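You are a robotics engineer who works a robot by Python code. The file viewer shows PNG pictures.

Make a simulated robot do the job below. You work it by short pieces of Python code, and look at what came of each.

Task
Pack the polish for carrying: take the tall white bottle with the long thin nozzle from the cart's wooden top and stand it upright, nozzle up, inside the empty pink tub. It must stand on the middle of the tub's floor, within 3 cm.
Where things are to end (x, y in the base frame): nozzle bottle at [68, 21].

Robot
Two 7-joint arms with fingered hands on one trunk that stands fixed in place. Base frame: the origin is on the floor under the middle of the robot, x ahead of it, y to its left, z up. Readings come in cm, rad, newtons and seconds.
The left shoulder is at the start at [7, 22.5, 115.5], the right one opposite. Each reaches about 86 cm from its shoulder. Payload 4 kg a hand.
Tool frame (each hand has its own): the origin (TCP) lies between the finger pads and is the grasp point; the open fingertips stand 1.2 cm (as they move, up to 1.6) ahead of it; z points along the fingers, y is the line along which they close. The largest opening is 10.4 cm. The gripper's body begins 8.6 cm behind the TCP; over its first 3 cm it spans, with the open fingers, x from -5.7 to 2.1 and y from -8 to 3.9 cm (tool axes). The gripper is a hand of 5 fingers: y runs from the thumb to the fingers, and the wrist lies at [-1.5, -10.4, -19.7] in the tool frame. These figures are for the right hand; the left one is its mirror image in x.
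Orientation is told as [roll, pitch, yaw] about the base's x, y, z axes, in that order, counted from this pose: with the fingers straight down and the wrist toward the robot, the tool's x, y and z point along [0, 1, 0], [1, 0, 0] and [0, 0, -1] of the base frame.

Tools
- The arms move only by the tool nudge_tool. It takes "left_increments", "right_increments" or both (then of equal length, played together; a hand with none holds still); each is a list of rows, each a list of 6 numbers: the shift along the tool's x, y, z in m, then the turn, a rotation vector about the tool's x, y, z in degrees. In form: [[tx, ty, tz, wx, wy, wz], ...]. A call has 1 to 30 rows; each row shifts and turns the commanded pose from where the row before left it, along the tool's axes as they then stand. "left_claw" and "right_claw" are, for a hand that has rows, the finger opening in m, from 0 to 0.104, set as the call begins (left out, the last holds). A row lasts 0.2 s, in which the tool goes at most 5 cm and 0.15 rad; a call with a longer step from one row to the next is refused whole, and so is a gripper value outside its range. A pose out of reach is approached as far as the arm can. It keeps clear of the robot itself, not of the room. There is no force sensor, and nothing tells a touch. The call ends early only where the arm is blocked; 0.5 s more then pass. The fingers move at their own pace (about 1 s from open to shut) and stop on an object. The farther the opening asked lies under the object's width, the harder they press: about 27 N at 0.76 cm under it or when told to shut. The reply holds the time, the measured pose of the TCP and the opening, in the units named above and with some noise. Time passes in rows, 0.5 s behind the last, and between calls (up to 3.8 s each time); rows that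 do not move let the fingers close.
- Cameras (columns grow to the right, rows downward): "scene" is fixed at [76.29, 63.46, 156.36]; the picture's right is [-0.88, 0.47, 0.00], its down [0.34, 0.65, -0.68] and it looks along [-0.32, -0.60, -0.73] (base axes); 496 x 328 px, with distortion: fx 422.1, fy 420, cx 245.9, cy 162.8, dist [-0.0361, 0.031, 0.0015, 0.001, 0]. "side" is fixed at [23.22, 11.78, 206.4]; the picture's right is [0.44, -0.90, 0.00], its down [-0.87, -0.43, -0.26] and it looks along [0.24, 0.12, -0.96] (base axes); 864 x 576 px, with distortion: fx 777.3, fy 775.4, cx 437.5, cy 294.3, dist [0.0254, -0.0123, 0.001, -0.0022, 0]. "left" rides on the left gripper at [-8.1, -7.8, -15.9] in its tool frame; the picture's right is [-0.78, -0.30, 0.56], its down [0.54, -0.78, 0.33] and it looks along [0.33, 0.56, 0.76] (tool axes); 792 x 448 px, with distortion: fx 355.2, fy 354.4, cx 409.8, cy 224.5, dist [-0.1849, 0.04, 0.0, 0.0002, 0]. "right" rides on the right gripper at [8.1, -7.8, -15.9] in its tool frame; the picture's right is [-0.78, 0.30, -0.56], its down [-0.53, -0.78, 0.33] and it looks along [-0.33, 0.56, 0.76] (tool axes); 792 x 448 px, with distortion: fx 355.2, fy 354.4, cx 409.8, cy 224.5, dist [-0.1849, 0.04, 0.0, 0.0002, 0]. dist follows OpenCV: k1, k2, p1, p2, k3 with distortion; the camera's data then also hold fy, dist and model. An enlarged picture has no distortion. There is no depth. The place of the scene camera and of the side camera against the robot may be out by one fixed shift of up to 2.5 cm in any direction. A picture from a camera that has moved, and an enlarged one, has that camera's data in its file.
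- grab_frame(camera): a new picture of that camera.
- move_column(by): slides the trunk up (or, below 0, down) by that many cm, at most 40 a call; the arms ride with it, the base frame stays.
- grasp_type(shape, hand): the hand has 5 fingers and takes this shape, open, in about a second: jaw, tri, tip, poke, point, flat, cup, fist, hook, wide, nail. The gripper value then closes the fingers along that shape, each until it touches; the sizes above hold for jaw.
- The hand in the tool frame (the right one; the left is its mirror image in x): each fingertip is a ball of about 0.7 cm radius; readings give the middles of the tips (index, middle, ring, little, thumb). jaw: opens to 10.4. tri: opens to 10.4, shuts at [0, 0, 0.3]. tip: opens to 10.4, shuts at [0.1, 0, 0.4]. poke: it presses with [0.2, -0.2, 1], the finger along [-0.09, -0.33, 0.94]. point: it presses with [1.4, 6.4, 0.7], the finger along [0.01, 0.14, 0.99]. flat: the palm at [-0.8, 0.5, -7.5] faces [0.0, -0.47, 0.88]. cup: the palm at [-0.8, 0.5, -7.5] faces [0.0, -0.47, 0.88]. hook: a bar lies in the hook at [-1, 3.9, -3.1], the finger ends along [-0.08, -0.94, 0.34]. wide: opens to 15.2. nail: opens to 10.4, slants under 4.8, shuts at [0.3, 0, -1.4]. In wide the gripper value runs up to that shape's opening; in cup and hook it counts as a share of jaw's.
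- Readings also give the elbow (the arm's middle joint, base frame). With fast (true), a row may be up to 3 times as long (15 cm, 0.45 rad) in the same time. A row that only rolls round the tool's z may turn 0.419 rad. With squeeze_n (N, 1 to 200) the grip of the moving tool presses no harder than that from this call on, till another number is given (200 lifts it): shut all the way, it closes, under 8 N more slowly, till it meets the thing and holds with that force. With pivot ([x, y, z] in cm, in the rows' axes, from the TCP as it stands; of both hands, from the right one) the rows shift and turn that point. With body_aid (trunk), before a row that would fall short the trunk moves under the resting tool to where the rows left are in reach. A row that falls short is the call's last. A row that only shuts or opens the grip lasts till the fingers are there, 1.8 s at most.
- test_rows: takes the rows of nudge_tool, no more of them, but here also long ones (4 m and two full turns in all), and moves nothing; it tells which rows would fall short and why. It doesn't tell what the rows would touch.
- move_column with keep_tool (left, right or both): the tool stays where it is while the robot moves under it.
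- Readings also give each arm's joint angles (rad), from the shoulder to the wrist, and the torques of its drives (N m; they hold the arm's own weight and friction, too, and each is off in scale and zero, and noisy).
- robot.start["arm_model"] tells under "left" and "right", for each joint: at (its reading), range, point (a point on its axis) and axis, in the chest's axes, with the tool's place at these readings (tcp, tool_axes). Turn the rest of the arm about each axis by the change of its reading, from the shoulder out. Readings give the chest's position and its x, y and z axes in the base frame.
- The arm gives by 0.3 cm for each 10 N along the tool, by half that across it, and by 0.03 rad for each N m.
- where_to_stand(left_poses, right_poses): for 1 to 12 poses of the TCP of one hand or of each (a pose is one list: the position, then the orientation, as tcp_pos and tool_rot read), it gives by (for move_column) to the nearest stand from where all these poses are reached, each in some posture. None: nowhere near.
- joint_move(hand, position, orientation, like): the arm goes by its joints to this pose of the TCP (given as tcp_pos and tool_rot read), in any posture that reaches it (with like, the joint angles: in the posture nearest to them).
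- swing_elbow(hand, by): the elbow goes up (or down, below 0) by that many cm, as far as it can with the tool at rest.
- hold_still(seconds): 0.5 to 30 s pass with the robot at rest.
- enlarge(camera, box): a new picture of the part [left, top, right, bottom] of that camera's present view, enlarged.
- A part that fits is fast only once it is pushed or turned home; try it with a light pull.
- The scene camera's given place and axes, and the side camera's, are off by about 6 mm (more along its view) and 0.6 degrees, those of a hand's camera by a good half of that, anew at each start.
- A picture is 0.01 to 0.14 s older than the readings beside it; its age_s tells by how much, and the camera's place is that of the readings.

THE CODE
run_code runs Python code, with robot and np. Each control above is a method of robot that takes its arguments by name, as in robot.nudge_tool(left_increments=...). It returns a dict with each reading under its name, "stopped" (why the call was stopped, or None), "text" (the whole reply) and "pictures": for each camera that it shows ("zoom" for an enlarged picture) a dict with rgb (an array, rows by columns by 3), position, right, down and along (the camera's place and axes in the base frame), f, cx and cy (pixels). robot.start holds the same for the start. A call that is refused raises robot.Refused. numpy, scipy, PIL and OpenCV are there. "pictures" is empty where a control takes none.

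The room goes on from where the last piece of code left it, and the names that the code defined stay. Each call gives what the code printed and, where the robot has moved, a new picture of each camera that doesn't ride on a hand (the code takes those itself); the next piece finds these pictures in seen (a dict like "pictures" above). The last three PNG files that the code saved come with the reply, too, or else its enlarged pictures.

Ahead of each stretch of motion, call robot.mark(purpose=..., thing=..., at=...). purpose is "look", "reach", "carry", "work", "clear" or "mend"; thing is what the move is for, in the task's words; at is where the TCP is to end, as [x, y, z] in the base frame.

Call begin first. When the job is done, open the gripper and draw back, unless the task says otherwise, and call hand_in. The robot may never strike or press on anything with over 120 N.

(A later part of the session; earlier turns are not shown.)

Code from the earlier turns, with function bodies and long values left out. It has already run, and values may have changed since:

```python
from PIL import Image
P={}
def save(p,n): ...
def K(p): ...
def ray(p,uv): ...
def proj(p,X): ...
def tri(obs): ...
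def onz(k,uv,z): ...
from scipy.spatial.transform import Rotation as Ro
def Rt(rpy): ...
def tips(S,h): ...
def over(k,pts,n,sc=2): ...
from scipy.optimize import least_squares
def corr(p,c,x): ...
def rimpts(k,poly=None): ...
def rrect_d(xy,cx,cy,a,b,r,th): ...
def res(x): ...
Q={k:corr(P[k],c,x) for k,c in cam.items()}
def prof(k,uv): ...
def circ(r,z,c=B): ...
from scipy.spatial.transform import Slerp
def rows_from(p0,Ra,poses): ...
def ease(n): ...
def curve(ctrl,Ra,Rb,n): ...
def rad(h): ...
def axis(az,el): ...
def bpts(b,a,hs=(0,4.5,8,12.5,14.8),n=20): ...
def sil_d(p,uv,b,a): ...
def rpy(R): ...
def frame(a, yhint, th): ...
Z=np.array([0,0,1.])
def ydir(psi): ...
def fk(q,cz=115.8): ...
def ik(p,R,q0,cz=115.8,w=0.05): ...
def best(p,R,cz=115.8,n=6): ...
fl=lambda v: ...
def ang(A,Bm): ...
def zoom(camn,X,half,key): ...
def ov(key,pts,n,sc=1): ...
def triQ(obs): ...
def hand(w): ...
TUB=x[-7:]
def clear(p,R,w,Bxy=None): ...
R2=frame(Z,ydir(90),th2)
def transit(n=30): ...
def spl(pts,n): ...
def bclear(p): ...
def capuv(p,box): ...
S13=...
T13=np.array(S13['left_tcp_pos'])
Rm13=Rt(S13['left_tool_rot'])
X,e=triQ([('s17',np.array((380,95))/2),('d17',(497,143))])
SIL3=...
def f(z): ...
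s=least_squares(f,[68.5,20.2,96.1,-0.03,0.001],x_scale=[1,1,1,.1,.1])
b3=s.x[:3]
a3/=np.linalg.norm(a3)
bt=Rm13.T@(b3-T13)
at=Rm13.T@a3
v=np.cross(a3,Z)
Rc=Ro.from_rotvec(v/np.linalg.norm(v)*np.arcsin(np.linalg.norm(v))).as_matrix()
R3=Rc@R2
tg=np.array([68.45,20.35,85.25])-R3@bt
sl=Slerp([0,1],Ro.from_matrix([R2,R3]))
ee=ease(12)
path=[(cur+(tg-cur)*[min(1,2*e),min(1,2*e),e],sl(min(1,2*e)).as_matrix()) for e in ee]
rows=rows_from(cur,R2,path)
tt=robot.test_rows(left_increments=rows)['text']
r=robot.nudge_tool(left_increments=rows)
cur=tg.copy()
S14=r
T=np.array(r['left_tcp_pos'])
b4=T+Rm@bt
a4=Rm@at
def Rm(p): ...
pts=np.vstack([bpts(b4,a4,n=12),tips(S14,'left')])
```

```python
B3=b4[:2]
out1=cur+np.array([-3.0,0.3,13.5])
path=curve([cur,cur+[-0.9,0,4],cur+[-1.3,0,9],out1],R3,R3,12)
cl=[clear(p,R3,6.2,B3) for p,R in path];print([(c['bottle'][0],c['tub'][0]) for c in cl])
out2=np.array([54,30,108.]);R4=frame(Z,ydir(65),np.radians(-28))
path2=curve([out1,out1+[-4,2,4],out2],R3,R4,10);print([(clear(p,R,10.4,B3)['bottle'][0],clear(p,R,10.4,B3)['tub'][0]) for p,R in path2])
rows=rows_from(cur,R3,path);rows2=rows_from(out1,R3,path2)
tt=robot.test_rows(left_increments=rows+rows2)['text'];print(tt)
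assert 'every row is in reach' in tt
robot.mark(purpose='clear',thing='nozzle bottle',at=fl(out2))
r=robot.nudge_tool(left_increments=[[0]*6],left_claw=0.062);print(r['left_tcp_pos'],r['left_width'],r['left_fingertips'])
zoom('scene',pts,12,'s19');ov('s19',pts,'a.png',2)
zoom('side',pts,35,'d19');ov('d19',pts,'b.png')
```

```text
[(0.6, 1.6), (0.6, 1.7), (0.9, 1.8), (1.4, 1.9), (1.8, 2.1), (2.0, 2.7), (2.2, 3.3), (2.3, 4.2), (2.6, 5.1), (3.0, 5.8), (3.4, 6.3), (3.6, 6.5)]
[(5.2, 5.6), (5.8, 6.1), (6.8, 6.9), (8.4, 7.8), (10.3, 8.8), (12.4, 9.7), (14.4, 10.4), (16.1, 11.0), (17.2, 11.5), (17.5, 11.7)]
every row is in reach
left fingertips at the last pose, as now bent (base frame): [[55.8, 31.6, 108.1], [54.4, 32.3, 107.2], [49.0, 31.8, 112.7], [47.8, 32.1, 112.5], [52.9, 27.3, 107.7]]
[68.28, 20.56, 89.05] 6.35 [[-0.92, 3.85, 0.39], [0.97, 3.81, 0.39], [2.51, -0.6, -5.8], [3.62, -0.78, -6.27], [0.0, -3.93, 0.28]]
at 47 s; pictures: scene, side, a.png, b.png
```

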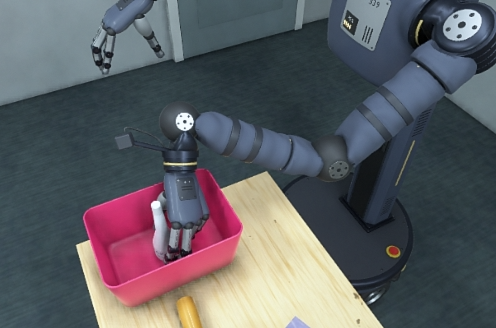

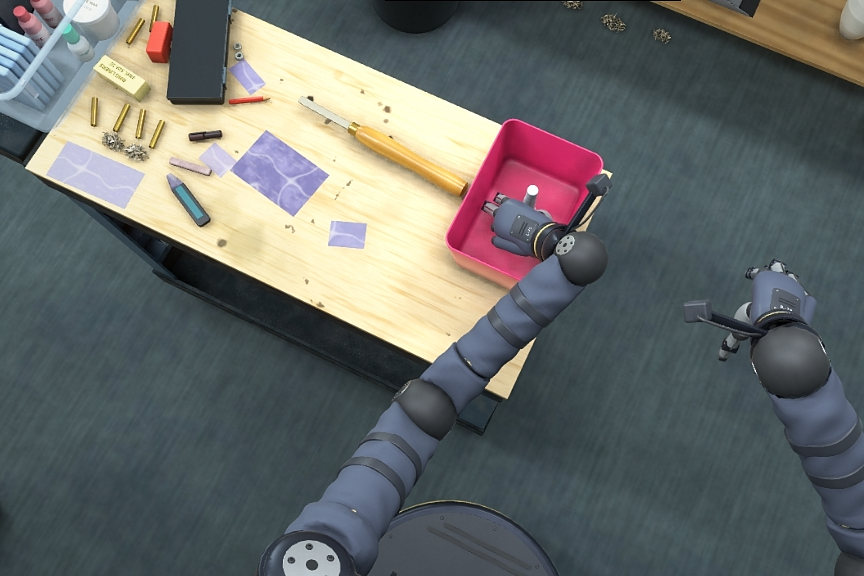

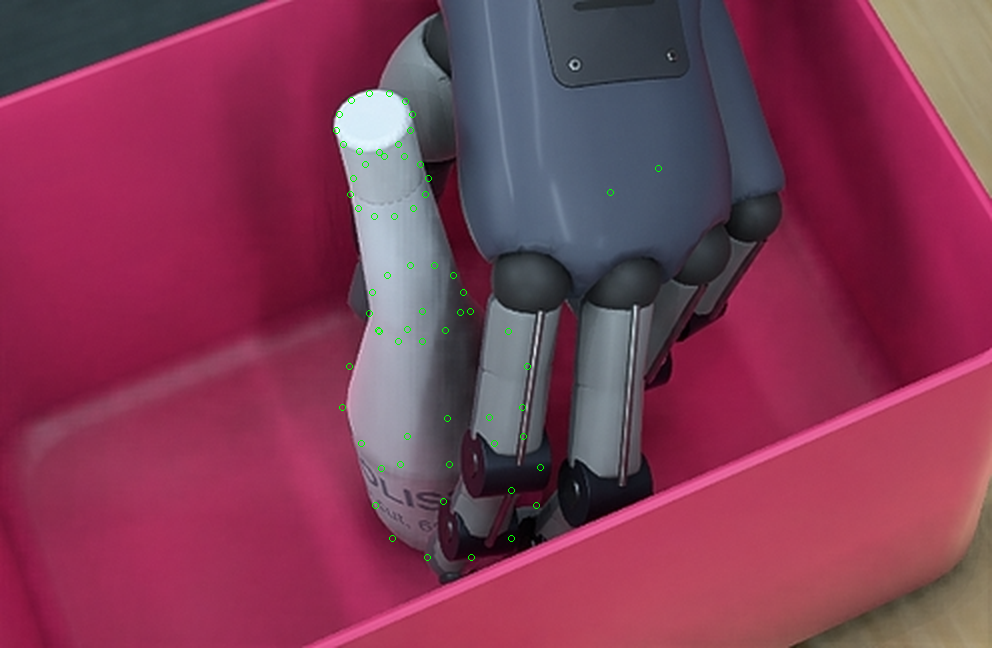

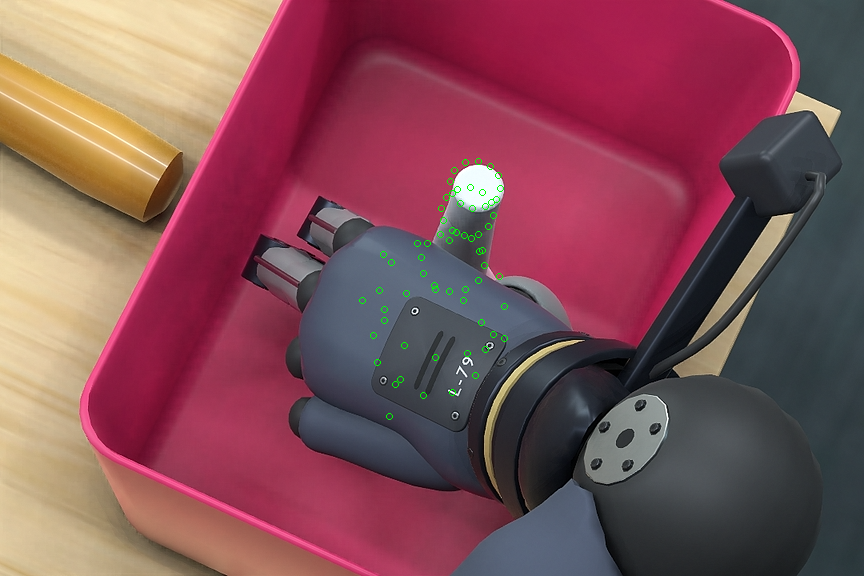

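```python
robot.mark(purpose='clear',thing='nozzle bottle',at=fl(out2))
r=robot.nudge_tool(left_increments=rows);print(r['left_tcp_pos'],r['stopped'])
if r['stopped'] is None and np.linalg.norm(np.array(r['left_tcp_pos'])-out1)<0.7:
    r=robot.nudge_tool(left_increments=rows2,left_claw=0.104);print(r['text'])
an=np.linspace(0,2*np.pi,40)
pts=np.vstack([bpts(np.array([*B3,85.45]),Z,hs=(0,14.8),n=12)])
rim=np.array([[68.1+sx*12,20.85+sy*8.5,96] for sx in(-1,1) for sy in(-1,1)])
zoom('scene',np.vstack([pts,rim]),6,'s20');ov('s20',pts,'a.png',2)
zoom('side',np.vstack([pts,rim]),10,'d20');ov('d20',pts,'b.png')
```

```text
[65.36, 20.84, 102.59] None
clock: 52.3
left_tcp_pos: [54.06, 29.86, 107.93]
left_tool_rot: [-0.489, 0.002, 1.132]
left_width: 9.62
left_shape: tri
left_fingertips: [[-0.9, 5.9, 0.37], [0.92, 5.91, 0.31], [2.54, -0.76, -5.56], [3.62, -0.78, -6.27], [0.04, -5.91, 0.09]]
left_joint angles: [0.867, -0.248, 0.246, 2.136, -0.749, -2.012, 0.517]
left_joint torques: [13.46, -0.19, -2.94, 2.52, 0.11, 0.94, -0.02]
left_elbow: [32.48, 14.92, 96.23]
right_tcp_pos: [61.1, -11.66, 107.05]
right_tool_rot: [0.002, 0.001, 0.002]
right_width: 10.36
right_shape: jaw
right_fingertips: [[0.58, 5.8, 0.31], [-1.0, 5.92, 0.35], [-2.79, 5.9, -0.01], [-4.25, 5.65, -1.88], [0.02, -5.87, 0.21]]
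right_joint angles: [1.377, 0.473, -0.942, 1.667, 0.852, -1.754, 0.885]
right_joint torques: [16.88, 3.44, 6.28, 1.9, -0.67, 0.4, 0.15]
right_elbow: [36.69, -35.82, 110.96]
left joints allow a turn about the tool's z of: [4.887, 0.0]
trunk travel left (down, up): [-65.0, 29.0]
chest position: [0.05, -0.07, 115.42]
chest axes: [[1.0, 0.0, -0.0001], [0.0, 1.0, 0.0], [0.0001, 0.0, 1.0]]
at 54 s; pictures: scene, side, a.png, b.png
```

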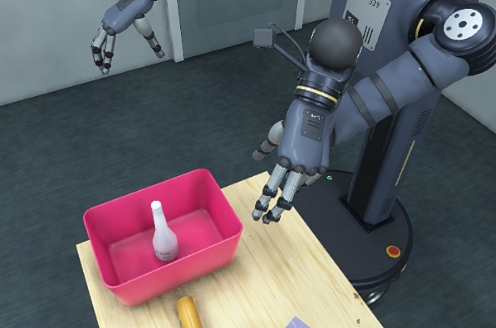

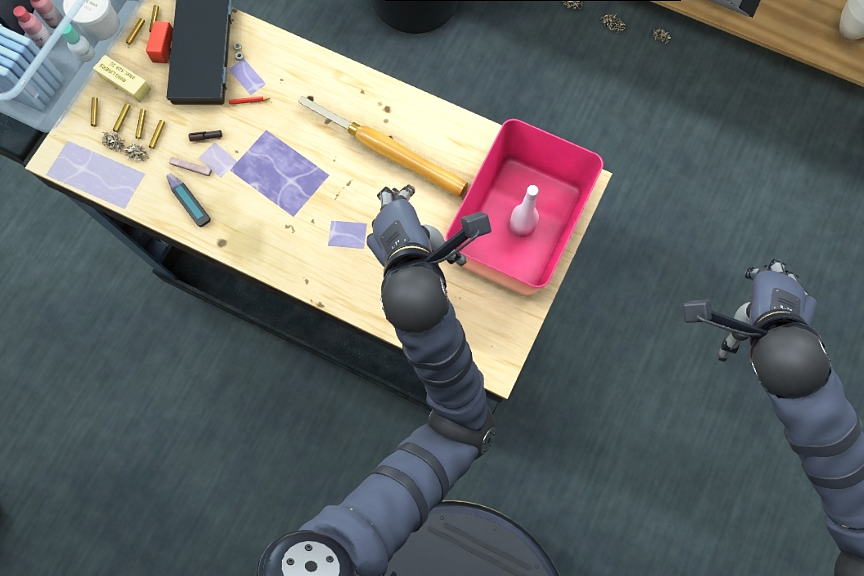

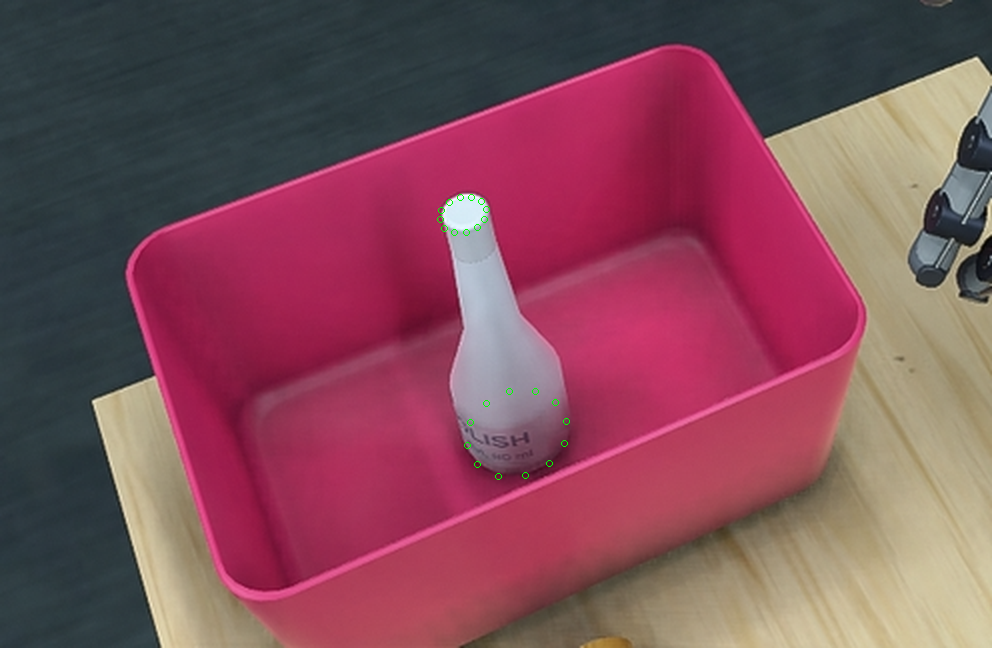

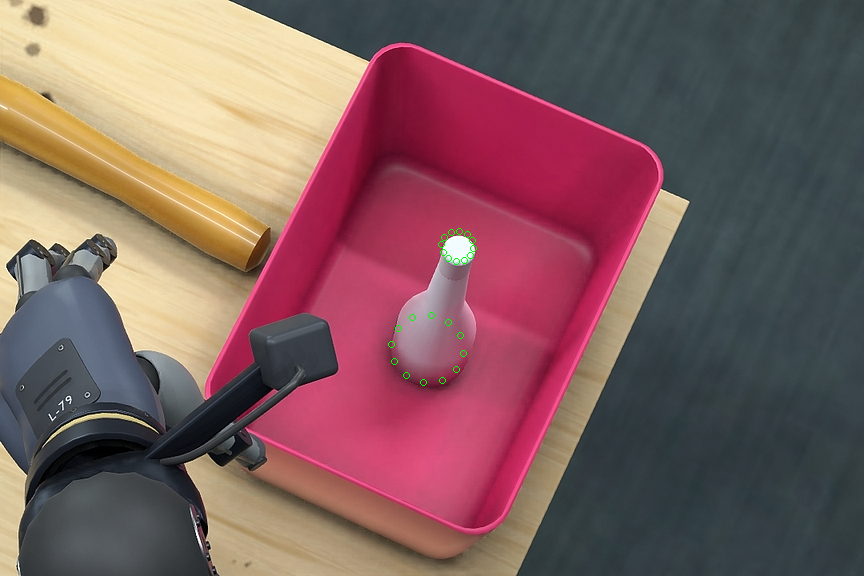

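```python
X,e=triQ([('s20',np.array((466,213))/2),('d20',(459,250))]);print('cap',X,e,'from [68,21]',np.linalg.norm(X[:2]-[68,21]),'from tub middle',np.linalg.norm(X[:2]-TUB[:2]))
A=P['side']['rgb'].astype(float);Bn=seen['side']['rgb'].astype(float);Bn*=A.mean()/Bn.mean()
Image.fromarray(np.clip(np.abs(A-Bn)*3,0,255).astype(np.uint8)).save('a.png')
```

```text
cap [ 68.35  20.25 100.14] 0.03 from [68,21] 0.8300023186308236 from tub middle 0.6540389966072094
at 54 s; pictures: a.png
```

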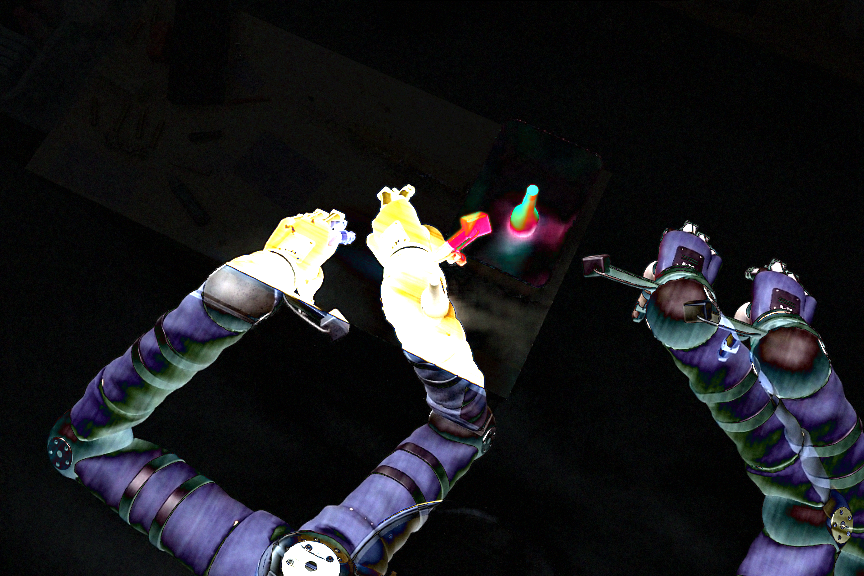

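Request:
hand_in()

```text
Handed in.
```

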